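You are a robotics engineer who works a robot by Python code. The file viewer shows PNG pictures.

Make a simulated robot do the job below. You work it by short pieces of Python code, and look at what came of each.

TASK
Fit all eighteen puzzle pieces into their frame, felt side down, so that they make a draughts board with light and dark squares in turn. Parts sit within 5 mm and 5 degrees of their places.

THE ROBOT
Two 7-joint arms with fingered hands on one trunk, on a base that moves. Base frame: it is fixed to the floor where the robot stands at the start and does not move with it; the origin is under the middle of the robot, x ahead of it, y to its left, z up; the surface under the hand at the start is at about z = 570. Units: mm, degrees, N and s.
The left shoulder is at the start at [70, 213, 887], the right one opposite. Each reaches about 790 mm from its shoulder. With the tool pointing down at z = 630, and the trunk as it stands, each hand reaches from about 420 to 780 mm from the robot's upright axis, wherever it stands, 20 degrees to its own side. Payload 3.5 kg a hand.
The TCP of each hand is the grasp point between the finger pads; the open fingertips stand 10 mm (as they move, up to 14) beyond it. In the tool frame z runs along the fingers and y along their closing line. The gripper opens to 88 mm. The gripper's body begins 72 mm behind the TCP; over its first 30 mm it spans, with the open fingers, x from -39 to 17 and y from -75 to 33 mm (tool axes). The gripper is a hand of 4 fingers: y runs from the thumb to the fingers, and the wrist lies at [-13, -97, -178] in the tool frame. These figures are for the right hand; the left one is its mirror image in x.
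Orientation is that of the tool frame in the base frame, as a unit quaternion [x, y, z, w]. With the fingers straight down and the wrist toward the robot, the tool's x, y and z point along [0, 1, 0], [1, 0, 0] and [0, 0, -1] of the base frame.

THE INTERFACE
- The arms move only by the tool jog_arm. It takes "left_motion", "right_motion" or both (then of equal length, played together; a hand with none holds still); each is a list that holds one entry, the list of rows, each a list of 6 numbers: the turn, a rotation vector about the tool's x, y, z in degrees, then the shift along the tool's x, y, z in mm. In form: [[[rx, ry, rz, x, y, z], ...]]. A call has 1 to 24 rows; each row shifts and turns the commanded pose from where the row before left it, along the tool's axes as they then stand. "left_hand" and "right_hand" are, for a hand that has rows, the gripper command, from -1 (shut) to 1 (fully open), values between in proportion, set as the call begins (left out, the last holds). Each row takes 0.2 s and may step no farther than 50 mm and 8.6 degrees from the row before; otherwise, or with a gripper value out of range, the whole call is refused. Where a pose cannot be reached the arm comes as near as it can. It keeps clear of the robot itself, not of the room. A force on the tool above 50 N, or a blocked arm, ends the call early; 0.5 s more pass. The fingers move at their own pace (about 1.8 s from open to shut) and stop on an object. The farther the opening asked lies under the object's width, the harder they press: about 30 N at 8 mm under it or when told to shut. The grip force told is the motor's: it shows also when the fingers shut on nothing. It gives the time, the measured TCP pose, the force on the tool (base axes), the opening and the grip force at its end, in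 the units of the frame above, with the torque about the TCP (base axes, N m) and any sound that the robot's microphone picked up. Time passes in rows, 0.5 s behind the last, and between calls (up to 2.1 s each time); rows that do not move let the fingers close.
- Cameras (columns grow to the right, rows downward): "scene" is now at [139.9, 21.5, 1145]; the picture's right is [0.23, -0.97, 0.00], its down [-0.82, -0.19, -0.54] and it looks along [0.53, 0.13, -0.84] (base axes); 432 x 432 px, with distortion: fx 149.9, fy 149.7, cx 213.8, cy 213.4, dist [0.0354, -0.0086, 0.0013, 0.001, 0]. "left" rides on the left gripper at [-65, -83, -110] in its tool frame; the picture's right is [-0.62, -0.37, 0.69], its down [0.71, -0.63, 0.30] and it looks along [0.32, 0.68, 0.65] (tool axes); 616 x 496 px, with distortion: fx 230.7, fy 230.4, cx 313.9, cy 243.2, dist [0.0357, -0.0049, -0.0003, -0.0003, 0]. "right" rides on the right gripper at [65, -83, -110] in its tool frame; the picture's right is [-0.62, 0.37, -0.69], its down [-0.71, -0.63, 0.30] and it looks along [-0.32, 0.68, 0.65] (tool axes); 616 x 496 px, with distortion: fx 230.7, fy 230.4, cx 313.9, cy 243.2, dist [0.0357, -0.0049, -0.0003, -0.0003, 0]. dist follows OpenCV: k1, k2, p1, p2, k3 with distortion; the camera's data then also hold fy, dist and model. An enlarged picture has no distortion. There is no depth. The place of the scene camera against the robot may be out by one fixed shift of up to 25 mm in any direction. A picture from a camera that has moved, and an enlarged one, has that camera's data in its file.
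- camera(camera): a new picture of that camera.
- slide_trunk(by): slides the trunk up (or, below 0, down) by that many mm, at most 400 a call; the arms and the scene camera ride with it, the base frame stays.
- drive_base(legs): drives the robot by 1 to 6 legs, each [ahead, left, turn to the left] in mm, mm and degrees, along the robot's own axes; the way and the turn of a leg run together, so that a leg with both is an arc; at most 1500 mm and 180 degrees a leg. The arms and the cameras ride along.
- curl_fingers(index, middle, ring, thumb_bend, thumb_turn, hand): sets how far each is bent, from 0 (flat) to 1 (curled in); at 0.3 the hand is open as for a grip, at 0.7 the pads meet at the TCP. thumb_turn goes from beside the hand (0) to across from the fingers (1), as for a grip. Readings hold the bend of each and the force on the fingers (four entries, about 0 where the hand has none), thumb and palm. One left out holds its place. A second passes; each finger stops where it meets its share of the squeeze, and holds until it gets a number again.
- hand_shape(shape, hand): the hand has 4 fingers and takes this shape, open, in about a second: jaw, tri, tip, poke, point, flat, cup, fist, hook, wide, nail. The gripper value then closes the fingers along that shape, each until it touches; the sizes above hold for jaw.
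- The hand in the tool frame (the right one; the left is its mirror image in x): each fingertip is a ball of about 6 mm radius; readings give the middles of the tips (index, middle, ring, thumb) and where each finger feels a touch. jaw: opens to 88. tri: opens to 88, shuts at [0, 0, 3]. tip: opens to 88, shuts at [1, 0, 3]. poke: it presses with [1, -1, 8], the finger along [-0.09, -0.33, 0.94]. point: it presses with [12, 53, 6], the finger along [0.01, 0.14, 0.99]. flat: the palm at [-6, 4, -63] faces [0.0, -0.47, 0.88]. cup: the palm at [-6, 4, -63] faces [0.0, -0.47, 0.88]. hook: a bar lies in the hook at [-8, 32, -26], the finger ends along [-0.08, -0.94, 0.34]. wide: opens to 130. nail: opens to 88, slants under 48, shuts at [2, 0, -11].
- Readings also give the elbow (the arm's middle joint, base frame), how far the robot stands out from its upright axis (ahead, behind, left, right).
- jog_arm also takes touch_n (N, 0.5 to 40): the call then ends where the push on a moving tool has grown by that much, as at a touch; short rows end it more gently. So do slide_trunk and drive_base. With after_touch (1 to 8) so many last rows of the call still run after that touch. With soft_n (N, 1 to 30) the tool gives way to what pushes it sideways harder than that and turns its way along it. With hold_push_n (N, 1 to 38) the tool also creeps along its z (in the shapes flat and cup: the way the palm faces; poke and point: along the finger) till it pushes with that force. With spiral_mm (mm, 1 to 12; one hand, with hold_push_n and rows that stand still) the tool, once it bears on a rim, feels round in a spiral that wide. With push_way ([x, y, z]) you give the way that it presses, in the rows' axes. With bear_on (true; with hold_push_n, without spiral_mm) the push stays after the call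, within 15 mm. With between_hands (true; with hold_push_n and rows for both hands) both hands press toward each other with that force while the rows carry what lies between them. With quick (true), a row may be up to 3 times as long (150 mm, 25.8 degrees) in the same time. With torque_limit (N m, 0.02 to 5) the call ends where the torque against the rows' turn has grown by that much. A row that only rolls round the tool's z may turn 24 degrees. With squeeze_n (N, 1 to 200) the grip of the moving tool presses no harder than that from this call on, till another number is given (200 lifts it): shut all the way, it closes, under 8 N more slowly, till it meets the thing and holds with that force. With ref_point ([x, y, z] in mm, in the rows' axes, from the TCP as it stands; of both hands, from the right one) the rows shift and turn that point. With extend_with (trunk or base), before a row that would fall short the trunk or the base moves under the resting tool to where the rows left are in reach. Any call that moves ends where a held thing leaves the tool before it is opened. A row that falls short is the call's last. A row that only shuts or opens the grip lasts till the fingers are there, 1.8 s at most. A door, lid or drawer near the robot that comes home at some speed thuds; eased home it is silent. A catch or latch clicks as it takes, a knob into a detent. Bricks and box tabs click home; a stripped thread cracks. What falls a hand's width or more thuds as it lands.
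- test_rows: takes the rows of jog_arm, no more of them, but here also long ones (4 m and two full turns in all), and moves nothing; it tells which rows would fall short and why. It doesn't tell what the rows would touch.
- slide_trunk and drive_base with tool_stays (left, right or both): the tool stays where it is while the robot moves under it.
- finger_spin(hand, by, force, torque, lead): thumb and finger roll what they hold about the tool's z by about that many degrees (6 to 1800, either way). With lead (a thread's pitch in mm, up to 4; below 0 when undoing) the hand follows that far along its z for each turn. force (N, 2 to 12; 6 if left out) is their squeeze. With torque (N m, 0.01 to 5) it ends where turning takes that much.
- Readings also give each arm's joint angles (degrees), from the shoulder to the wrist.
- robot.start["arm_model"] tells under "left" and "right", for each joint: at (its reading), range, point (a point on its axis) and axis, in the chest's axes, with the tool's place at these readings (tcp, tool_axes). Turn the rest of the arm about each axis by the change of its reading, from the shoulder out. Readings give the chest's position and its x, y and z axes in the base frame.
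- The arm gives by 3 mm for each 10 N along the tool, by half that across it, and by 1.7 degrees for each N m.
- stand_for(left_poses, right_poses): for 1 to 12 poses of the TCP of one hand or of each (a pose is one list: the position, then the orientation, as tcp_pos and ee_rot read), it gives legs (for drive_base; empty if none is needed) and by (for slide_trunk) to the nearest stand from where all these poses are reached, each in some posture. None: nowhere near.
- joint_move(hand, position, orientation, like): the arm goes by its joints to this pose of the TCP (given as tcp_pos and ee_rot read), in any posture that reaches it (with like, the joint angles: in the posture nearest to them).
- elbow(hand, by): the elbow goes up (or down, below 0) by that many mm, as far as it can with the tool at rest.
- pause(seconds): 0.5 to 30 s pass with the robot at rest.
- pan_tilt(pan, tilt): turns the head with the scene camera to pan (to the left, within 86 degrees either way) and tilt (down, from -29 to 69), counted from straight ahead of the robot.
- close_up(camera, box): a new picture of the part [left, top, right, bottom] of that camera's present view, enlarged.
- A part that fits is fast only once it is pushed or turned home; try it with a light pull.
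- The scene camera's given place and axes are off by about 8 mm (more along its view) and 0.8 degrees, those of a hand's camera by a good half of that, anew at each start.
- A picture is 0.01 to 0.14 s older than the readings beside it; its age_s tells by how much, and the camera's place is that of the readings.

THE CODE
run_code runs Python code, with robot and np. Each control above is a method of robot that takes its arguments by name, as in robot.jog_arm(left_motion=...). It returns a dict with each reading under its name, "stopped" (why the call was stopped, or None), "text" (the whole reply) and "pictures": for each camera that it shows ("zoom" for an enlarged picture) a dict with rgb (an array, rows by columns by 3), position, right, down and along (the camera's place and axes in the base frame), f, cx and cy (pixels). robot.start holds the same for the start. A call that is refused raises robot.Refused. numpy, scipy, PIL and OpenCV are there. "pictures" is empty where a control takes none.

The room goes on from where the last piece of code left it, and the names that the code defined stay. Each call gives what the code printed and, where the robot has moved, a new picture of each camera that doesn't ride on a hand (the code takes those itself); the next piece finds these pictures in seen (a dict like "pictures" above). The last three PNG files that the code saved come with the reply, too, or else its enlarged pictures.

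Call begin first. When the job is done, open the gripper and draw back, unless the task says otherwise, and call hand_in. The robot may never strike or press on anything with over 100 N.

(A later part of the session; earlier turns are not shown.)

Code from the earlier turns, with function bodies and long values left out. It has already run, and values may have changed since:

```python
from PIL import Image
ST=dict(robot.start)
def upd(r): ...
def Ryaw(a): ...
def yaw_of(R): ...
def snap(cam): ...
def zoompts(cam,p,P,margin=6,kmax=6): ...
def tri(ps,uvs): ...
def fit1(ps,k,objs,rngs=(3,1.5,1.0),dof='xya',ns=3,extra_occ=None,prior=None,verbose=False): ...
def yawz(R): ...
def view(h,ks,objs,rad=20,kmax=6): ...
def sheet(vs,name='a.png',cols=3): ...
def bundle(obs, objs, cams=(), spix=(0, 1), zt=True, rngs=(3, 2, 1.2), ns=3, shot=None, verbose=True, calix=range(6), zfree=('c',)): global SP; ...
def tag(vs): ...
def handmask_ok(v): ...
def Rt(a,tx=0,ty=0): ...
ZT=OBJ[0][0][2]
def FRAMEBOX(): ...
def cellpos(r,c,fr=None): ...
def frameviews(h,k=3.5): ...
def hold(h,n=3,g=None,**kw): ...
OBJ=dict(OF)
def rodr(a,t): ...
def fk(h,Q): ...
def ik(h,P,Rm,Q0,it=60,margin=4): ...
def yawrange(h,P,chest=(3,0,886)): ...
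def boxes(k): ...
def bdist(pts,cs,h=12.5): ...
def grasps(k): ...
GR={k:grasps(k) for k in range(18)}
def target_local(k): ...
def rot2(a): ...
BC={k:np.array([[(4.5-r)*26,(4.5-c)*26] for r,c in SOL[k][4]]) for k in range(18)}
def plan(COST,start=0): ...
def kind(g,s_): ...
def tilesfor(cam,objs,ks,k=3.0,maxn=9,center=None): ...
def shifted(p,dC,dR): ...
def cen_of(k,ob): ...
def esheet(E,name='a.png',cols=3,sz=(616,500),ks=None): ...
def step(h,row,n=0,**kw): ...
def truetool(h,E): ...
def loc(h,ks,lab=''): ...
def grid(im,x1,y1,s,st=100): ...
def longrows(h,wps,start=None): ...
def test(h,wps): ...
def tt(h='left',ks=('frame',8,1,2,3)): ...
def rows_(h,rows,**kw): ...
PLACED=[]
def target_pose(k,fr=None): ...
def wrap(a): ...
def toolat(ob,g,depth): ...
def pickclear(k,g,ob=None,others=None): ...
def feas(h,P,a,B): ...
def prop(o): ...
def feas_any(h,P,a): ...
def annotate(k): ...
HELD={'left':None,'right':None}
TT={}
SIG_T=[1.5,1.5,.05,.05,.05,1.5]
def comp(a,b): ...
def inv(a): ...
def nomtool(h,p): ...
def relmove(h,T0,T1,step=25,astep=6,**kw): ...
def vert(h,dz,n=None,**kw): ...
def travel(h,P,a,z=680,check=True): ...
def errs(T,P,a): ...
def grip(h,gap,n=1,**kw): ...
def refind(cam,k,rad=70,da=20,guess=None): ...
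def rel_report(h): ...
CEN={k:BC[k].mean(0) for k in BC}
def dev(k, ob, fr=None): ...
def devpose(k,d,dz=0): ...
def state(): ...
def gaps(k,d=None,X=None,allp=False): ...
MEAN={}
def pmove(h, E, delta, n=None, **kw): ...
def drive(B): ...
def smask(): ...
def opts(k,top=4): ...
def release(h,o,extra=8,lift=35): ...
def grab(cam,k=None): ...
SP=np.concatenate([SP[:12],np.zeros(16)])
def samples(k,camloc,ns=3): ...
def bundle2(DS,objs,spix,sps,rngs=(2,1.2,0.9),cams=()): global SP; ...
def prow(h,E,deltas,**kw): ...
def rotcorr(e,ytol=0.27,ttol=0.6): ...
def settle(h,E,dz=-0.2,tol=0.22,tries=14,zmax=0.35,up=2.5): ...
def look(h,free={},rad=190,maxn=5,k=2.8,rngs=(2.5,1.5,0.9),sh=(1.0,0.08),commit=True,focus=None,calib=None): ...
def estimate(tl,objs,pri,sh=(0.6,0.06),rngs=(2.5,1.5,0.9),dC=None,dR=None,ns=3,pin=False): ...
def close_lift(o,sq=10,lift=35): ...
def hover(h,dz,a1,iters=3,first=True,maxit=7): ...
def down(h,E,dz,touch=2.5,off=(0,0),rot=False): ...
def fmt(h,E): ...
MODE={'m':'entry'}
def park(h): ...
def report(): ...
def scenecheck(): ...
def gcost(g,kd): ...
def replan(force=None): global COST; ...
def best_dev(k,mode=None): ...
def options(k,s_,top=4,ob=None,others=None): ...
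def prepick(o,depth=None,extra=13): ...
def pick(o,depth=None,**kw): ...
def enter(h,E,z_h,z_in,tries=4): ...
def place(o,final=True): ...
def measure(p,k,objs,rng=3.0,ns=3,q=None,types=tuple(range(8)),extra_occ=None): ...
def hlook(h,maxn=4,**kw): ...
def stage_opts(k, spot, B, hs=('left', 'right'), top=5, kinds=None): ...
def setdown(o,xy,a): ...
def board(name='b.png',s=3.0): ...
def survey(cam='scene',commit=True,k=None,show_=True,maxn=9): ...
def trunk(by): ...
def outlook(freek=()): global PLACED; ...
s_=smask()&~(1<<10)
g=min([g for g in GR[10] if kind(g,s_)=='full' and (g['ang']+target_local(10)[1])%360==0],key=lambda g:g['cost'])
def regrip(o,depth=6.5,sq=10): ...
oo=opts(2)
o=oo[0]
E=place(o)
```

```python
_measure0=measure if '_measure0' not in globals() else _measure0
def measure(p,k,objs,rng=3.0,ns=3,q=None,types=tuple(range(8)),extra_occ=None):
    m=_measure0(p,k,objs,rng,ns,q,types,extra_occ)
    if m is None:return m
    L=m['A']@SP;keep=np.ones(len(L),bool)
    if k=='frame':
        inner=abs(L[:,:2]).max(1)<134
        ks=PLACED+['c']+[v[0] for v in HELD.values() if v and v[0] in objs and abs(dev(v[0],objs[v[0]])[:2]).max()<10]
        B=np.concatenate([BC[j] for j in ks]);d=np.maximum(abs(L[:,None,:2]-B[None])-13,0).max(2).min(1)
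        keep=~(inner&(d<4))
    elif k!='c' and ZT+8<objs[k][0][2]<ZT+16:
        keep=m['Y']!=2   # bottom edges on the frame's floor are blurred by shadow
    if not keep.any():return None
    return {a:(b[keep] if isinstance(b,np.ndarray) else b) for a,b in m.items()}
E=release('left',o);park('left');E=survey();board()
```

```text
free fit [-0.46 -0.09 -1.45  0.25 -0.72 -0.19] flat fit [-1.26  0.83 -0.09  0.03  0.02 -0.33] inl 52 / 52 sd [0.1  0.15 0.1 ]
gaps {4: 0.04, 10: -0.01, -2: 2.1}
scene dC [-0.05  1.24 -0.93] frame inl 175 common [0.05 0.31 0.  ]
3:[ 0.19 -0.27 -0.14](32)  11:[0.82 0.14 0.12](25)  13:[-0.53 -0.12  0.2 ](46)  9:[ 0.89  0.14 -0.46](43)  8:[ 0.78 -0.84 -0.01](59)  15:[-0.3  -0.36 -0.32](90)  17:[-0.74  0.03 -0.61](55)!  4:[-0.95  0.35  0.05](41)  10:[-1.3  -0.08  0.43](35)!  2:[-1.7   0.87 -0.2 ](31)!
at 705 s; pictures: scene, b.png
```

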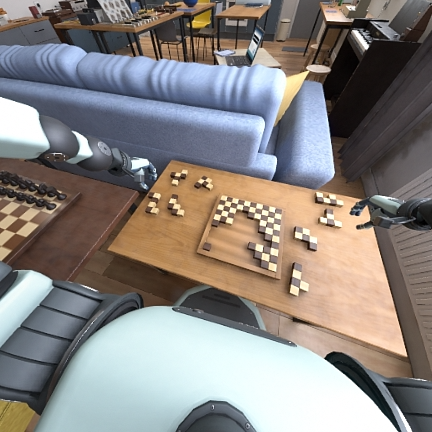

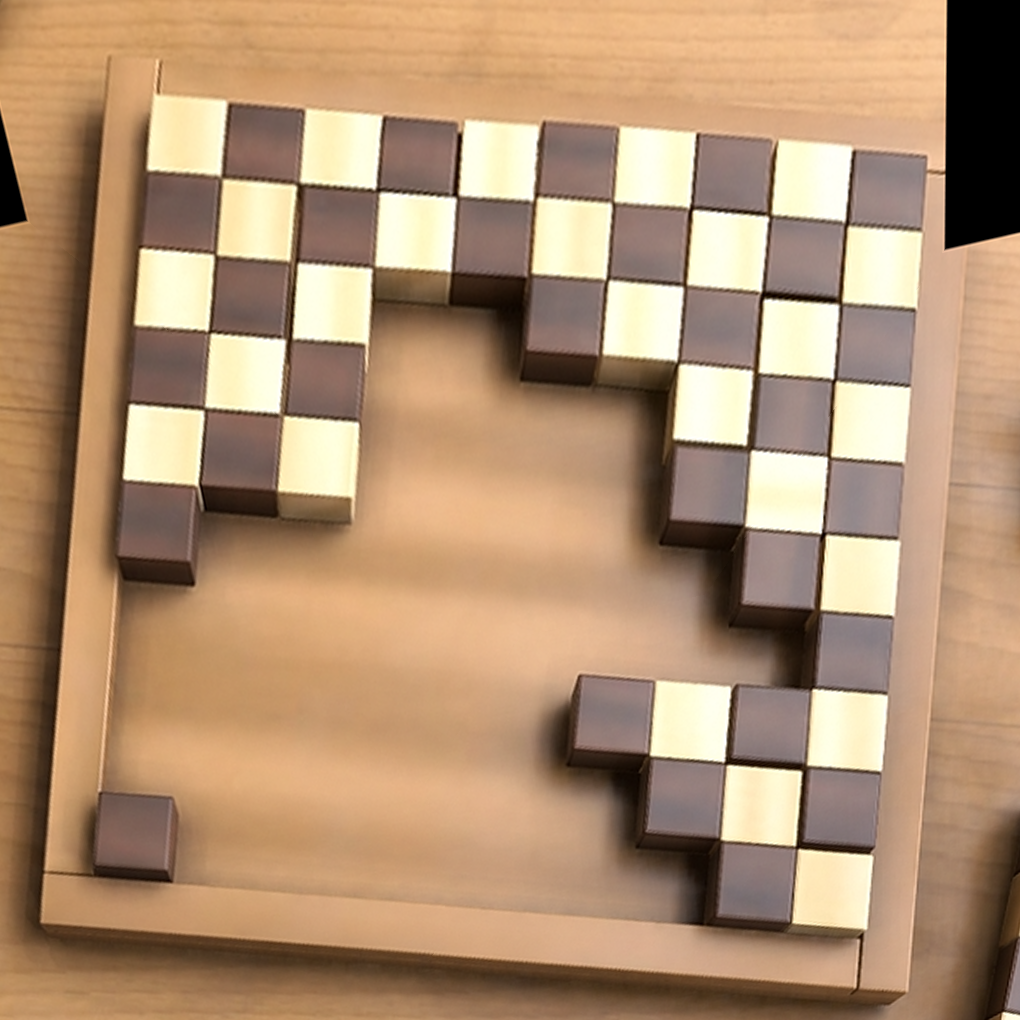

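```python
def survey(cam='scene',commit=True,show_=True):
    objs={j:OBJ[j] for j in OBJ if not any(v and v[0]==j for v in HELD.values())}
    pri={'frame':None,'c':[.3,.3,.5,.05,.05,.2]};pri.update({j:[1.2,1.2,.1,.05,.05,1] for j in PLACED})
    p=snap(cam);fr=OBJ['frame'];tl=[]
    for a in(-1,1):
        for b in(-1,1):
            tl.append(zoompts(cam,p,fr[1].apply([[a*u,b*v,25] for u in(-15,155) for v in(-15,155)])+fr[0],margin=1))
    E=estimate(tl,objs,pri,sh=(2.5,0.15),rngs=(3.5,2.5,1.8,1.3,0.9));E['p']=p;s_=''
    for j in PLACED:
        d0=dev(j,OBJ[j])[[0,1,5]];d1=dev(j,E['objs'][j])[[0,1,5]]
        s_+='%d:%s(%d)%s  '%(j,d1.round(2),E['inl'][j],'!' if abs(d1-d0).max()>0.45 else '')
        if commit and E['inl'][j]>=15:OBJ[j]=devpose(j,np.where(abs(d1-d0)>0.45,d1,d0+0.7*(d1-d0)))
    if show_:print('survey',E['dC'].round(1),E['inl']['frame'],s_)
    return E
def nudge(h,k,rc,dirn,goal,yaw=-4.5,touch=2.0,first=True):
    # rc: (row,col) of the middle of the cell face to push on; dirn in frame axes; goal: wanted offset of the face along dirn
    fr=OBJ['frame'];dirn=np.array(dirn,float);dw=fr[1].apply([*dirn,0])
    if ST[h+'_shape']!='tip':upd(robot.hand_shape(shape='tip',hand=h))
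    if ST[h+'_finger_gap']>4:grip(h,1,n=2)
    face=fr[1].apply([(4.5-rc[0])*26,(4.5-rc[1])*26,0])+fr[0]+0.5*dw;face[2]=ZT+SP[10]+18-5+3
    now=dev(k,OBJ[k])[:2]@dirn;alongy=abs(Ryaw(yaw).apply([0,1,0])@dw)>.7;rad=13.5 if alongy else 6.5
    P=face+dw*(now-rad-5)
    travel(h,P+[0,0,22],yaw,z=640)
    E=look(h,maxn=3,rad=150);relmove(h,E['T'],(P+[0,0,14],Ryaw(yaw)));E=look(h,maxn=3,rad=150)
    r=relmove(h,E['T'],(P,Ryaw(yaw)),step=3.5,touch_n=2.5)
    if r['stopped']:vert(h,20);raise RuntimeError('touch going down')
    tot=0
    for i in range(9):
        E=look(h,free={j:[1.3,1.3,.1,.05,.05,.8] for j in PLACED if np.linalg.norm(cen_of(j,OBJ[j])-face)<110},maxn=4,rad=130,rngs=(3,2,1.3,.9),commit=False)
        for j in PLACED:
            if E['inl'].get(j,0)>=20:OBJ[j]=devpose(j,dev(j,E['objs'][j])[[0,1,5]])
        c=dev(k,OBJ[k]);arm=np.array([(4.5-rc[0])*26,(4.5-rc[1])*26])-CEN[k];now=(c[:2]+np.radians(c[5])*np.array([-arm[1],arm[0]]))@dirn
        gap=(face-E['T'][0])@dw+now-rad
        print('  nudge',k,'at %.2f'%now,'tip gap %.1f'%gap,c[[0,1,5]].round(2),'inl',E['inl'][k],'F',ST[h+'_ft_force'])
        if now>goal-0.3 or r['stopped'] or tot>14:break
        d=max(0,gap-0.3)+min(1.2,max(0.7,goal-now-0.3));tot+=d;n=int(np.ceil(d/1.0))
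        v=E['T'][1].inv().apply(dw*d/n);r=rows_(h,[[0,0,0,*v]]*n,touch_n=touch)
    v=E['T'][1].inv().apply(-dw*3);rows_(h,[[0,0,0,*v]]);vert(h,25)
    return E
E=survey()
E=nudge('left',17,(4.5,1.6),(1,0),1.0);Image.fromarray(E['p']['rgb']).save('b.png');esheet(E)
```

```text
survey [-0.2  0.7 -0.8] 168 3:[ 0.19 -0.09 -0.01](32)  11:[0.84 0.16 0.04](58)  13:[-0.6  -0.02  0.05](44)  9:[ 0.92  0.22 -0.63](53)  8:[ 0.79 -0.63 -0.07](52)  15:[-0.27 -0.17 -0.4 ](64)  17:[-0.57  0.28 -0.61](55)  4:[-0.75  0.61  0.02](36)  10:[-1.22  0.01  0.42](70)  2:[-1.6   1.12 -0.29](42)  
  nudge 17 at -0.73 tip gap 4.5 [-0.58  0.19 -0.54] inl 16 F [-0.3, 0.0, 0.3]
  nudge 17 at -0.73 tip gap -0.8 [-0.58  0.19 -0.54] inl 17 F [-0.6, -0.4, -0.2]
  nudge 17 at -0.73 tip gap -2.3 [-0.58  0.19 -0.54] inl 17 F [0.0, -0.3, -0.1]
  nudge 17 at -0.73 tip gap -2.0 [-0.58  0.19 -0.54] inl 15 F [0.1, 0.2, -0.2]
  nudge 17 at -0.73 tip gap -4.4 [-0.58  0.19 -0.54] inl 17 F [0.0, 0.5, -0.3]
  nudge 17 at -0.82 tip gap -5.1 [-0.69  0.08 -0.48] inl 21 F [0.1, 0.0, 0.3]
  nudge 17 at -0.82 tip gap -7.0 [-0.69  0.08 -0.48] inl 17 F [0.5, 0.4, -0.4]
  nudge 17 at -0.82 tip gap -7.4 [-0.69  0.08 -0.48] inl 17 F [0.0, -0.9, 0.3]
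  nudge 17 at -0.82 tip gap -8.3 [-0.69  0.08 -0.48] inl 17 F [-0.5, -0.7, -0.4]
at 731 s; pictures: scene, b.png, a.png
```

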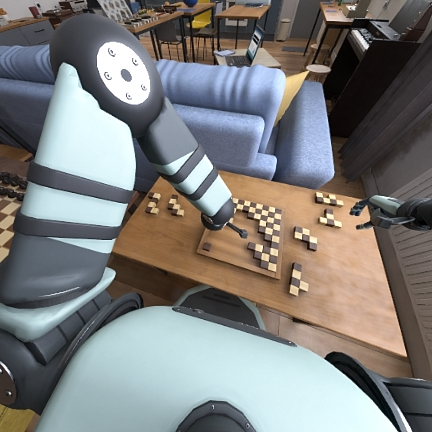

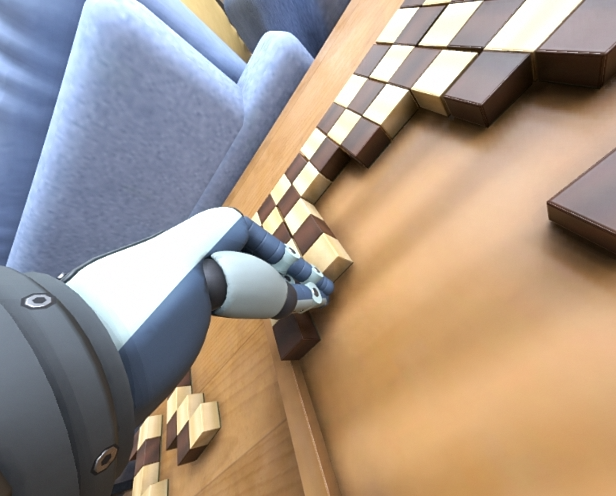

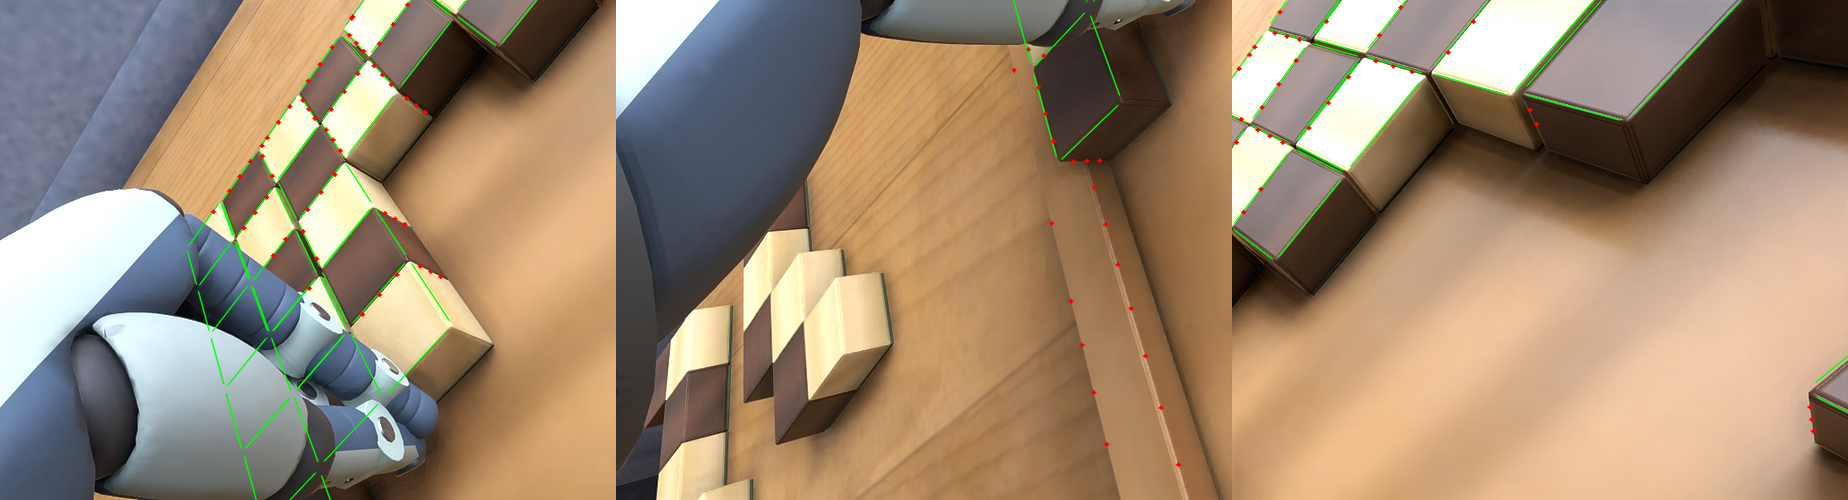

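```python
print(ST['left_fingertips'],ST['left_finger_gap'],ST['left_shape'],ST['left_bend']);T=E['T'];fr=OBJ['frame']
print(fr[1].inv().apply(T[0]-fr[0]),yaw_of(T[1]))
Image.fromarray(E['tl'][0]['rgb']).resize((1232,1000),Image.BICUBIC).save('a.png')
park('left');E2=survey()
```

```text
[[-1.6, -0.1, 2.0], [8.5, -3.2, -40.3], [20.8, -4.6, -46.7], [5.9, -1.9, 2.3]] 0.0 tip [0.71, 0.93, 0.95, 0.7, 1.0]
[-5.567 76.194 29.026] -4.590990989124246
survey [-0.2  1.1 -0.8] 166 3:[ 0.18 -0.06 -0.  ](29)  11:[0.8  0.25 0.04](59)  13:[-0.6  -0.    0.06](45)  9:[ 0.87  0.27 -0.62](52)  8:[ 0.74 -0.6  -0.06](55)  15:[-0.32 -0.14 -0.41](67)  17:[ 1.63 -0.04 -0.14](51)!  4:[0.8  0.47 0.12](35)!  10:[0.77 0.07 0.06](75)!  2:[-0.    1.05  0.22](41)!
at 738 s; pictures: scene, a.png
```

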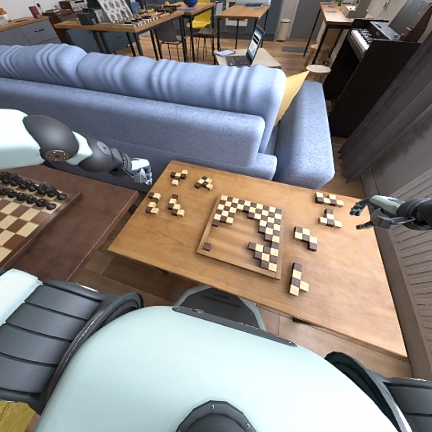

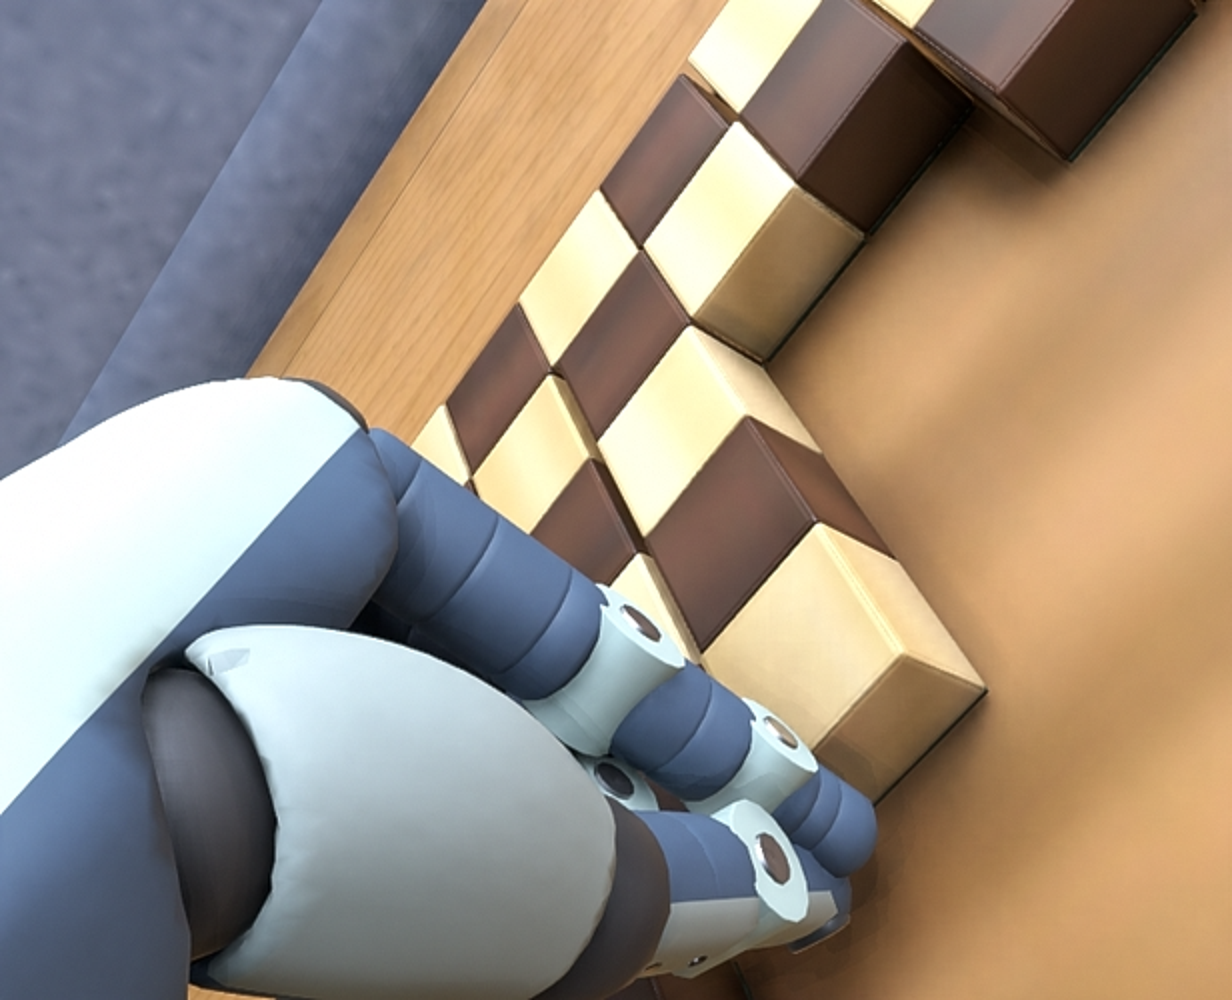

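```python
outlook();order=replan()
```

```text
0 [ 0.34  0.01 -0.  ] {1: 1.07, 5: 1.02, 6: 0.89, 12: 0.96, 14: 1.0, 15: 1.26}
   1 [ 0.28 -0.   -0.07] {0: 1.07, 12: 0.98, 14: 1.01, -1: 0.96, -2: 0.99}
   5 [0.43 0.06 0.03] {0: 1.02, 6: 0.89, 10: 0.95, 11: 0.84, 14: 1.0, 17: 0.77}
   6 [0.36 0.11 0.06] {0: 0.89, 5: 0.89, 7: 0.78, 11: 1.4, 15: 1.32}
   7 [0.32 0.14 0.24] {3: 0.65, 6: 0.78, 8: 0.63, 9: 0.49, 15: 1.44}
   12 [ 0.21 -0.01 -0.03] {0: 0.96, 1: 0.98, 16: 0.96, -2: 1.21}
   14 [0.91 0.02 0.05] {0: 1.0, 1: 1.01, 5: 1.0, 17: 1.01, -2: 0.97}
   16 [ 0.01 -0.01 -0.17] {12: 0.96, 15: 0.84, -2: 0.86}
[1, 12, 14, 0, 6, 5, 7, 16] 7.338268171995878
next: {0: 0.95, 1: 0.0, 5: 1.53, 6: 0.9, 7: 0.95, 12: 0.07, 14: 0.96, 16: 0.47}
1 full w 25 m 3.0 off -26 -17 ang 270 rc [7.2 2. ] 0.98 ['left'] ['left']
12 full w 25 m 3.7 off 14 0 ang 0 rc [8.  4.2] 0.28 ['left', 'right'] ['right']
14 rim w 51 m 6.2 off -3 -9 ang 90 rc [6.1 0.5] 0.05 ['left', 'right'] ['right']
0 full w 25 m 3.0 off -26 -9 ang 270 rc [5.2 4. ] 0.87 ['left'] ['left']
6 full w 25 m 13.0 off -7 0 ang 270 rc [4.2 5. ] 0.05 ['left'] ['left']
5 drop w 25 m 6.0 off 8 -9 ang 90 rc [3. 3.] 0.1 ['right'] []
7 drop w 51 m 6.5 off 0 -4 ang 90 rc [4.8 6.5] 0.01 ['right'] []
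16 drop w 51 m 3.2 off 10 -8 ang 0 rc [8.5 6. ] 0.21 ['left', 'right'] ['left', 'right']
at 738 s; pictures: none, as the robot has not moved
```

```python
oo=opts(1);o=oo[0]
drive((105,100))
E=pick(o);esheet(E)
```

```text
left full cost 1.03 w 25 m 3.0 off -26 -17 yaw 67->-95 cl 54 both ([(110, 20), (110, 100), (110, 200)], [(0, 0), (0, 100), (0, 200), (-60, 0), (-60, 100), (-60, 200)])
   left drop cost 2.09 w 51 m 3.0 off 18 -4 yaw 67->-95 cl 67 both ([(110, 20), (110, 100)], [(0, 0), (0, 100), (0, 200), (-60, 0), (-60, 100), (-60, 200)])
   left rim cost 2.15 w 77 m 6.5 off -0 9 yaw 67->-95 cl 36 both ([(110, 20), (110, 100)], [(0, 0), (0, 100), (0, 200), (-60, 0), (-60, 100), (-60, 200)])
   left rim cost 2.23 w 77 m 3.5 off 3 9 yaw 67->-95 cl 37 both ([(110, 20), (110, 100)], [(0, 0), (0, 100), (0, 200), (-60, 0), (-60, 100), (-60, 200)])
drive None [105.0, 98.1, 0.1] [104.6, 101.9, 887.6]
pick err [  0.47   0.72 -31.46  -0.25  -0.2   -0.25] inl 92 / 92
pick err [ -0.41   0.44 -14.93   0.1    0.39  -0.19] inl 93 / 93
pick err [-0.3  -0.69 -1.74  0.11 -0.15  0.27] inl 78 / 78
  err [ 0.13 -0.95 -1.15  0.11 -0.14  0.25]
  err [ 0.51 -1.16 -0.5   0.14 -0.13  0.27]
  err [-0.78  0.91 -0.91  0.1  -0.11  0.3 ]
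  err [-0.18  0.44  0.59  0.12 -0.1   0.26]
view bias [ 0.   -0.01  0.02] [-0.01 -0.01 -0.  ]
in hand: cen [-26.08 -16.88   4.87] tilt [-0.18  0.07] yaw -89.75 gap 36.0 gf 0.1 [0.0, 0.0, 0.1, 0.0, 0.1, 0.0]
in hand: cen [-25.85 -17.66   5.39] tilt [-0.   -2.02] yaw -89.99 gap 20.4 gf 9.8 [4.5, 4.3, 0.0, 0.0, 8.8, 0.0]
inl 86 / 86 z 603.7
at 757 s; pictures: scene, a.png
```

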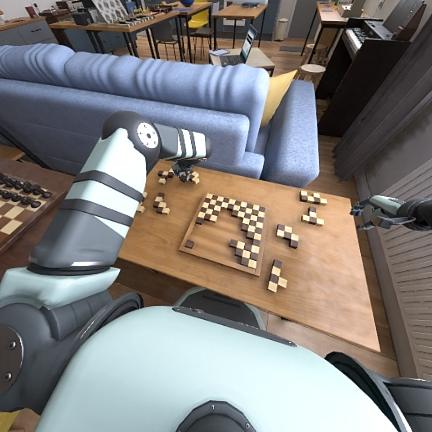

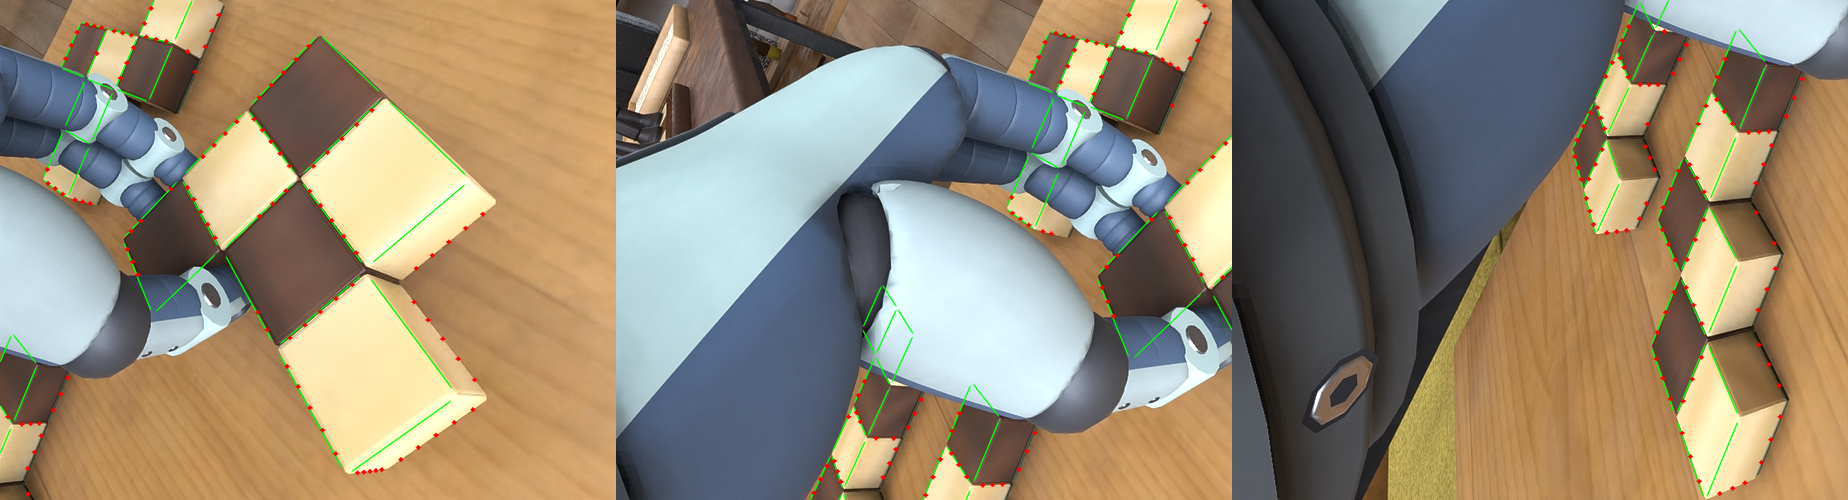

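```python
vert('left',50);drive((0,80))
E=place(o);esheet(E)
```

```text
drive None [-0.9, 83.5, 0.1] [0.3, 83.7, 889.3]
   (piece 8 moved by [-0.45 -0.24  0.06])
 hover dev [-0.9  -0.04 26.47 -0.   -4.88  0.71] gaps {-1: -0.47, -2: -0.15} inl 165 F [-0.2, 0.2, -0.7] | tool [  0.1   0.3 -94.3] hand [ -0.2  -4.8 -89.5]
 hover dev [ 1.33 -1.38 20.07 -0.1  -1.29  0.19] gaps {-1: 2.18, -2: 2.26} inl 183 F [-0.1, -0.7, -0.3] | tool [ -3.6   0.4 -94.8] hand [ -0.2  -4.9 -89.5]
 hover dev [ 0.82 -0.7  20.73  0.19  1.39 -0.09] gaps {-1: 1.65, -2: 1.69} inl 171 F [0.2, 0.2, -1.9] | tool [ -4.8   0.2 -94.8] hand [  0.4  -3.4 -89.8]
 hover dev [ 0.46 -0.73 21.11  0.69  0.46  0.85] gaps {-1: 0.77, -2: 1.15} inl 178 F [-0.8, -0.6, 0.4] | tool [ -3.9   0.5 -94.9] hand [  0.6  -3.4 -88.8]
 hover dev [-0.46 -0.02 21.34 -0.04  0.25  0.03] gaps {-1: 0.52, -2: 0.53} inl 172 F [-0.2, 0.0, -0.9] | tool [ -3.7  -0.2 -95.7] hand [  0.5  -3.4 -88.8]
 hover dev [ 1.    0.06 21.28 -0.01  0.21  0.04] gaps {-1: 0.95, -2: 0.93} inl 172 F [-0.9, -0.6, -1.2] | tool [ -3.7  -0.2 -95.7] hand [  0.6  -3.5 -88.8]
goal [ 0.74 -0.55  0.04] mean [ 0.83 -0.34 20.77] gaps at goal {-1: 1.56, -2: 1.54}
to 14.0: dev [ 1.78  0.01 11.73 -0.7  -1.71 -1.75] gaps {-1: -0.04, -2: 0.76} inl 170 F [-0.3, -1.1, -1.9] | tool [ -3.8  -0.2 -95.6] hand [ -0.1  -5.5 -90.6]
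  did not enter; back up
 hover dev [ 1.26  0.   22.03 -0.63 -1.76 -1.8 ] gaps {-1: -0.06, -2: 0.75} inl 168 F [-0.1, 0.1, -0.5] | tool [ -3.7  -0.2 -95.7] hand [ -0.1  -5.4 -90.7]
 hover dev [ 1.36 -0.44 20.66  0.01 -0.45 -0.  ] gaps {-1: 1.44, -2: 1.44} inl 179 F [0.9, -1.2, 0.5] | tool [ -5.1   0.5 -94.1] hand [ -0.1  -5.5 -90.4]
 hover dev [ 0.42 -0.23 20.2  -0.06 -0.54  0.14] gaps {-1: 1.25, -2: 1.19} inl 181 F [0.3, 0.0, -1.1] | tool [ -5.    0.4 -94.2] hand [ -0.1  -5.6 -90.2]
goal [ 0.73 -0.56  0.02] mean [ 0.62 -0.44 20.39] gaps at goal {-1: 1.56, -2: 1.55}
to 14.0: dev [ 0.8  -0.93 13.98 -0.08 -0.56  0.24] gaps {-1: 1.6, -2: 1.71} inl 175 F [-0.4, -0.1, -1.3] | tool [ -5.    0.4 -94.1] hand [ -0.2  -5.6 -90.1]
to 11.5: dev [ 0.21 -0.72 10.96 -0.12 -0.58  0.3 ] gaps {-1: 0.97, -2: 1.1} inl 190 F [0.5, -0.1, -0.6] | tool [ -5.    0.4 -94.1] hand [ -0.2  -5.6 -90.1]
to 5.5: dev [ 0.9  -0.67  5.9  -0.12 -0.58  0.31] gaps {-1: 1.65, -2: 1.58} inl 159 F [0.4, -0.3, -0.2] | tool [ -5.    0.4 -94.1] hand [ -0.2  -5.6 -90.1]
to 1.5: dev [-0.75  0.31  1.53  0.9   1.12  0.39] gaps {-1: -0.06, -2: 0.11} inl 175 F [0.3, 0.2, -0.8] | tool [ -5.1   0.5 -94.7] hand [  0.8  -4.  -89.4]
 try 0 dev [-1.03  0.45  0.11  0.13 -0.01  0.05] gaps {-1: -0.07, -2: -0.05} inl 136 F [0.3, 0.4, 0.3] | tool [ -4.4  -0.3 -95.2] hand [  0.8  -4.3 -89.3]
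 try 1 dev [ 0.2  -0.54  0.22 -0.02 -0.02  0.98] gaps {-1: 0.4, -2: 0.84} inl 138 F [0.8, 0.6, -0.3] | tool [ -4.3  -0.3 -95.2] hand [  0.6  -4.3 -88.3]
 try 2 dev [-0.44 -0.58  0.25  0.08  0.02 -0.24] gaps {-1: 0.66, -2: 0.44} inl 147 F [0.6, 0.1, -0.4] | tool [ -4.4  -0.1 -96.2] hand [  0.7  -4.4 -88.6]
 try 3 dev [ 0.05  0.13  0.19  0.17 -0.03 -1.13] gaps {-1: 0.21, -2: 0.47} inl 153 F [-0.8, -0.1, -0.2] | tool [ -4.4  -0.2 -96.2] hand [  0.8  -4.4 -89.4]
 try 4 dev [ 0.23  0.41 -0.07  0.06 -0.07 -0.55] gaps {-1: 0.26, -2: 0.51} inl 144 F [1.0, 0.9, 3.2] | tool [ -4.4  -0.4 -95.4] hand [  0.9  -4.4 -89.6]
 try 5 dev [ 0.27  0.94  0.11  0.07  0.   -0.42] gaps {-1: -0.18, -2: 0.01} inl 132 F [-1.2, 0.3, -0.8] | tool [ -4.5  -0.3 -95.4] hand [  0.8  -4.4 -89.5]
 try 6 dev [ 0.16 -0.22  0.11  0.06 -0.05 -0.65] gaps {-1: 0.84, -2: 0.82} inl 143 F [-0.9, 0.0, -0.5] | tool [ -4.4  -0.3 -95.4] hand [  0.8  -4.4 -89.8]
 try 7 dev [ 0.04  0.19  0.08  0.14 -0.   -0.18] gaps {-1: 0.71, -2: 0.79} inl 173 F [-1.3, -0.2, 0.5] | tool [ -4.5  -0.4 -94.9] hand [  0.9  -4.4 -89.8]
accepted
at 784 s; pictures: scene, a.png
```

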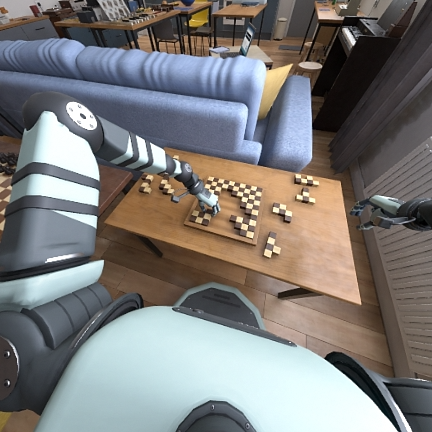

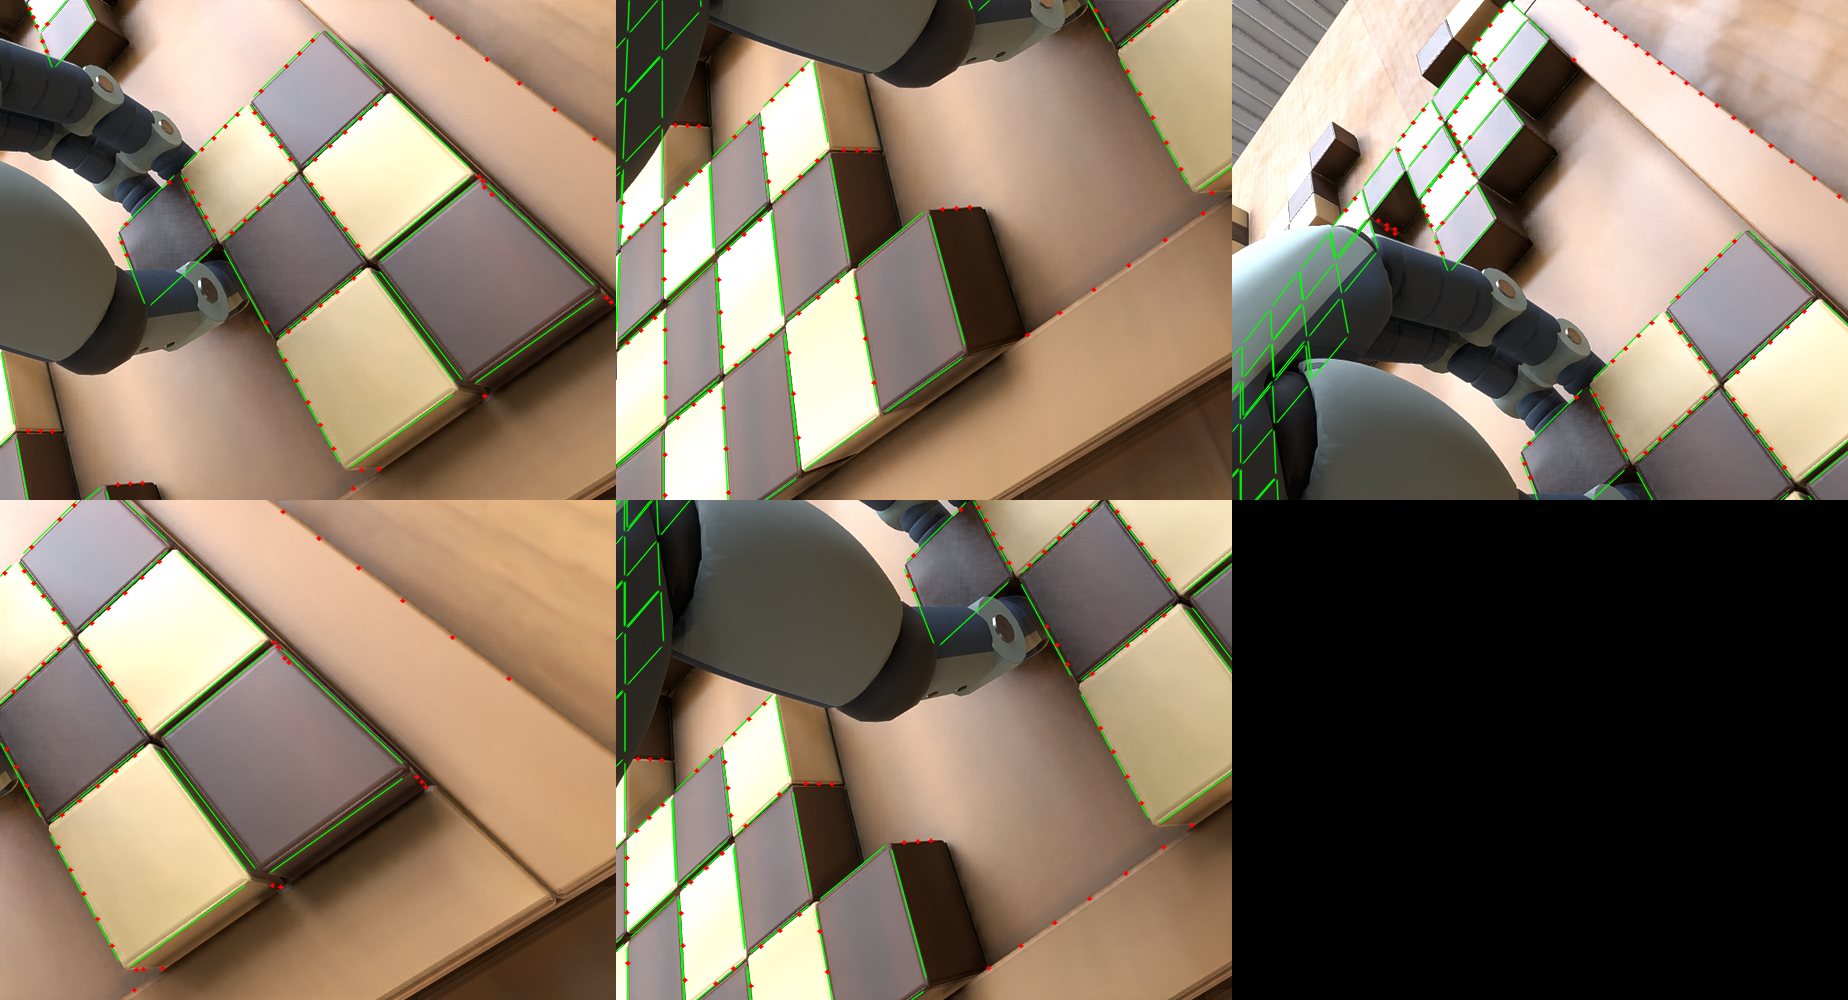

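```python
E=release('left',o);park('left');drive((0,160));E=survey()
oo=opts(14);o=oo[0]
E=pick(o)
E=place(o);esheet(E)
```

```text
free fit [ 0.03  0.46  0.19  0.16 -0.1  -0.25] flat fit [ 0.03  0.36  0.04  0.03 -0.04 -0.27] inl 93 / 93 sd [0.07 0.08 0.06]
gaps {-1: 0.48, -2: 0.6}
drive None [-0.8, 159.6, -0.2] [0.4, 159.4, 888.1]
survey [-0.4  0.4 -0.9] 186 3:[ 0.27 -0.08 -0.05](33)  11:[ 0.9   0.19 -0.01](77)  13:[-0.55  0.    0.04](57)  9:[ 0.99  0.2  -0.52](76)  8:[ 0.86 -0.64 -0.02](65)!  15:[-0.22 -0.22 -0.25](88)!  17:[ 1.73 -0.05 -0.15](63)  4:[0.93 0.45 0.11](49)  10:[0.91 0.05 0.11](81)  2:[0.19 0.99 0.15](59)  1:[ 0.56  0.2  -0.14](90)!  
   right rim cost 0.40 w 51 m 6.2 off -3 -9 yaw -6->85 cl 56 both [(0, 100), (0, 200), (-60, 200)]
   left drop cost 1.26 w 51 m 10.2 off -7 -9 yaw -6->85 cl 59 both [(0, 0)]
   right drop cost 1.26 w 51 m 10.2 off -7 -9 yaw -6->85 cl 59 both [(0, 100), (0, 200), (-60, 200)]
   left drop cost 2.24 w 51 m 9.2 off -20 -9 yaw -6->85 cl 48 both [(0, 0), (-60, 0)]
pick err [  0.     0.27 -32.93  -0.23   0.03   0.2 ] inl 129 / 129
pick err [ -0.04  -0.61 -16.64   0.34   0.08  -0.35] inl 148 / 148
pick err [ 1.18 -0.04  0.74 -0.19 -0.13  0.2 ] inl 135 / 135
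  err [-0.74 -0.45  1.08 -0.2  -0.13  0.18]
  err [ 0.3   0.01 -0.91 -0.18 -0.06  0.21]
  err [ 0.59  0.11  0.34 -0.2  -0.13  0.21]
view bias [-0.01  0.01  0.  ] [0.08 0.04 0.02]
in hand: cen [-2.86 -8.07  8.81] tilt [-0.14  0.08] yaw 0.21 gap 66.0 gf 0.0 [0.0, 0.0, 0.0, 0.0, 0.0, 0.0]
in hand: cen [ -2.9  -10.51   8.95] tilt [-0.09 -1.08] yaw -0.18 gap 45.5 gf 10.3 [4.6, 4.6, 0.0, 0.0, 9.4, 0.0]
inl 130 / 130 z 605.9
 hover dev [ 0.39  1.27 28.2   0.34  1.24 -0.49] gaps {17: -0.09, 1: 0.81, -2: -0.59} inl 190 F [0.1, -1.4, -0.2] | tool [-0.1  0.1 84.8] hand [-0.2 -1.2  0.2]
 hover dev [ 0.18 -0.45 19.92  0.15  0.29 -1.07] gaps {17: 1.71, 1: 0.47, -2: 0.74} inl 195 F [0.1, -0.6, -0.7] | tool [ 1.  -0.2 84.7] hand [-0.3 -1.3 -0.3]
 hover dev [ 1.06 -0.19 20.55  0.1   0.35 -1.11] gaps {17: 0.93, 1: 1.07, -2: 0.46} inl 200 F [0.6, 0.7, -0.5] | tool [ 1.  -0.2 84.8] hand [-0.2 -1.3 -0.4]
 hover dev [ 1.39  0.15 20.56  0.05  0.37 -0.66] gaps {17: 0.86, 1: 1.32, -2: 0.41} inl 210 F [-0.7, -0.3, -1.0] | tool [ 0.9 -0.3 85.2] hand [-0.2 -1.3 -0.4]
goal [ 0.92 -0.05 -0.77] mean [ 1.09  0.03 20.52] gaps at goal {17: 1.17, 1: 1.15, -2: 0.54}
to 14.0: dev [ 1.01  0.02 13.43  0.17  0.25 -0.68] gaps {17: 1.12, 1: 1.13, -2: 0.52} inl 195 F [-0.1, -0.5, -0.2] | tool [ 0.9 -0.3 85.3] hand [-0.4 -1.1 -0.5]
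to 11.5: dev [ 1.79 -0.69 11.5   0.42 -0.25 -0.21] gaps {17: 0.64, 1: 0.26, -2: 1.55} inl 181 F [-0.2, 0.5, -0.8] | tool [ 1.3 -0.2 85.8] hand [-0.5 -1.  -0.5]
to 5.5: dev [ 1.07 -0.09  5.28  0.45 -0.32 -0.14] gaps {17: 1.07, 1: 0.83, -2: 1.0} inl 156 F [-0.8, -0.3, -0.3] | tool [ 1.3 -0.2 85.8] hand [-0.5 -1.  -0.5]
 try 0 dev [ 1.52 -0.09  3.66 -0.03 -1.05  0.42] gaps {17: 0.93, 1: 0.53, -2: 1.0} inl 134 F [-0.3, -0.6, 0.5] | tool [ 1.3 -0.2 85.7] hand [-0.  -0.2  0.2]
 try 1 dev [ 0.95 -0.05  3.13  0.15  0.12  0.25] gaps {17: 1.06, 1: 0.69, -2: 1.0} inl 126 F [0.6, -1.3, -0.9] | tool [ 0.2  0.  85.7] hand [-0.1 -0.3  0. ]
 try 2 dev [ 0.74 -0.28  3.02  0.2   0.4   0.31] gaps {17: 1.26, 1: 0.43, -2: 1.22} inl 116 F [0.9, -1.2, -0.8] | tool [ 0.2  0.1 85.7] hand [-0.1 -0.6  0. ]
 try 3 dev [ 0.27 -0.14  2.1  -0.29  0.94 -0.27] gaps {17: 1.32, 1: 0.77, -2: 0.95} inl 106 F [-0.8, -0.5, 0.4] | tool [ 0.2  0.  85.8] hand [ 0.3 -1.1 -0.6]
 try 4 dev [ 0.86  0.06  2.5  -0.34  0.29 -0.02] gaps {17: 1.07, 1: 0.97, -2: 0.92} inl 112 F [-0.1, -1.7, 0.1] | tool [ 1.2 -0.1 86. ] hand [ 0.3 -1.5 -0.5]
 try 5 dev [ 1.12  0.02  2.76 -0.31 -1.24 -0.06] gaps {17: 1.12, 1: 0.96, -2: 0.94} inl 124 F [-0.3, -2.2, -0.5] | tool [ 1.1 -0.  85.9] hand [ 0.4  0.1 -0.4]
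 try 6 dev [ 1.84  0.01  2.27 -0.3  -0.18 -0.  ] gaps {17: 0.69, 1: 0.9, -2: 0.99} inl 115 F [-0.3, -1.2, 0.9] | tool [-0.   0.2 85.9] hand [ 0.5  0.2 -0.4]
 try 7 dev [ 1.41  0.06  2.38 -0.4  -0.37 -0.01] gaps {17: 1.08, 1: 0.96, -2: 0.93} inl 121 F [0.7, -1.6, 0.0] | tool [ 0.   0.1 85.8] hand [ 0.5  0.4 -0.4]
 try 8 dev [ 1.14  0.06  2.92 -0.41 -0.43 -0.03] gaps {17: 1.09, 1: 0.97, -2: 0.91} inl 139 F [-0.1, -2.4, 0.4] | tool [-0.   0.1 85.8] hand [ 0.5  0.4 -0.4]
 try 9 dev [ 0.82  0.05  2.4  -0.48 -0.41 -0.05] gaps {17: 1.1, 1: 0.96, -2: 0.92} inl 120 F [-0.4, -1.5, 0.8] | tool [-0.   0.1 85.8] hand [ 0.6  0.5 -0.4]
accepted
at 824 s; pictures: scene, a.png
```

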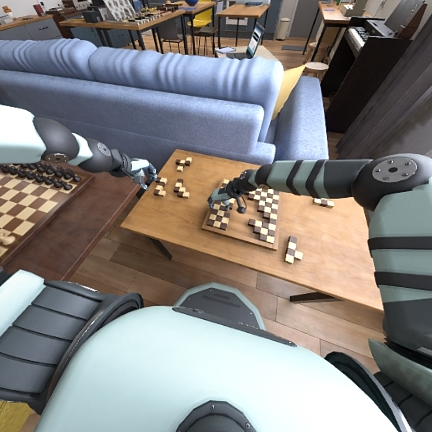

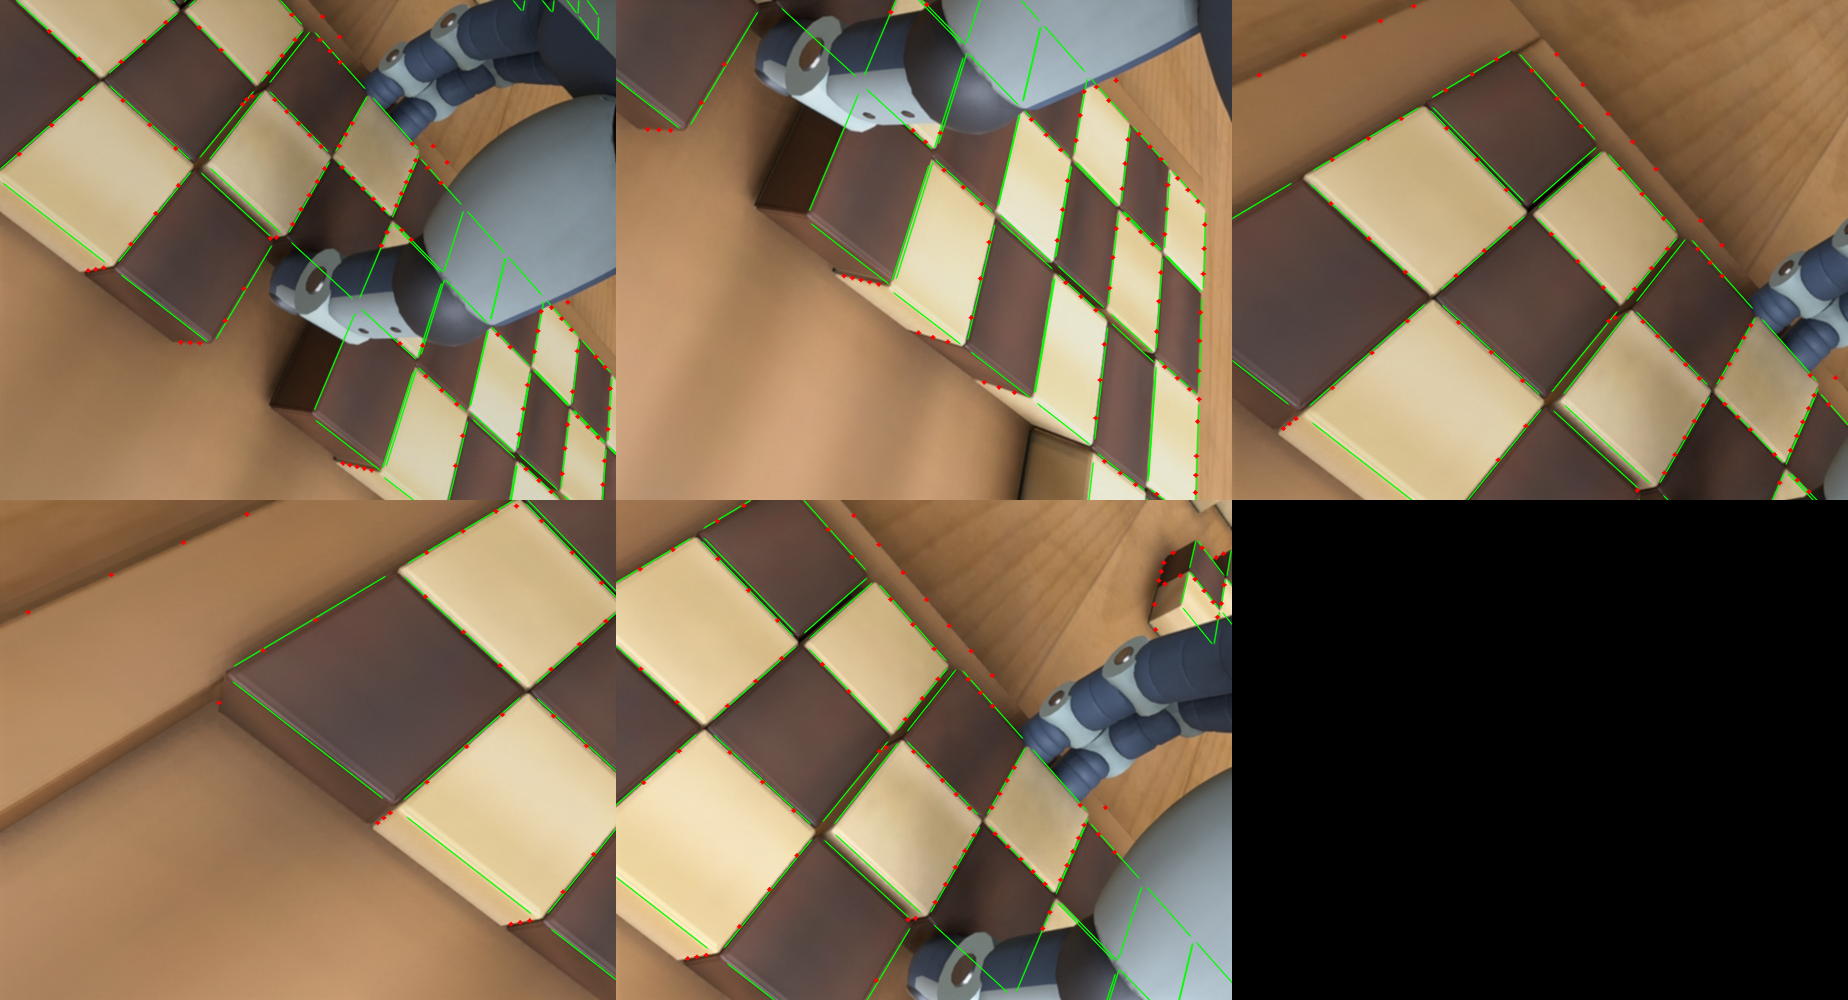

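```python
E=release('right',o);park('right');E=survey()
travel('left',[560,330,690],0);p=snap('left')
ims=[]
for rc in[(6.5,-0.5),(4.5,-0.5),(8.5,-0.5)]:
    c=cellpos(*rc)+[0,0,12];z=zoompts('left',p,[c+[a,b,0] for a in(-22,22) for b in(-22,22)]);ims.append(z['rgb'])
Image.fromarray(np.concatenate(ims,1)).save('a.png')
E=look('left',focus=cellpos(6,0),rad=120,free={j:[1,1,.1,.05,.05,1] for j in(1,14,17,4)},commit=False);print({j:dev(j,E['objs'][j])[[0,1,5]].round(2) for j in(1,14,17,4)},E['inl']);esheet(E,'b.png')
```

```text
free fit [ 0.57 -0.1   1.3  -0.44  0.16 -0.01] flat fit [ 1.01  0.54  0.14  0.04  0.03 -0.14] inl 69 / 76 sd [0.09 0.09 0.09]
gaps {17: 0.64, 1: 1.5, -2: 0.37}
survey [-0.5  0.5 -1.1] 177 3:[ 0.31 -0.1   0.06](36)  11:[0.95 0.19 0.02](73)  13:[-0.51 -0.02  0.01](54)  9:[ 1.04  0.22 -0.51](74)  8:[ 0.9  -0.65 -0.03](59)  15:[-0.2  -0.19 -0.27](93)  17:[ 1.76  0.17 -0.05](49)  4:[0.95 0.42 0.06](48)  10:[0.96 0.1  0.04](75)  2:[0.26 1.05 0.18](60)  1:[ 0.56  0.18 -0.21](76)  14:[1.3  0.69 0.07](70)  
{1: array([ 0.52,  0.05, -0.16]), 14: array([1.19, 0.65, 0.06]), 17: array([1.7 , 0.23, 0.06]), 4: array([0.85, 0.52, 0.09])} {1: 2, 2: 27, 10: 25, 'c': 0, 4: 44, 14: 41, 17: 32, 'frame': 32}
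at 835 s; pictures: scene, a.png, b.png
```

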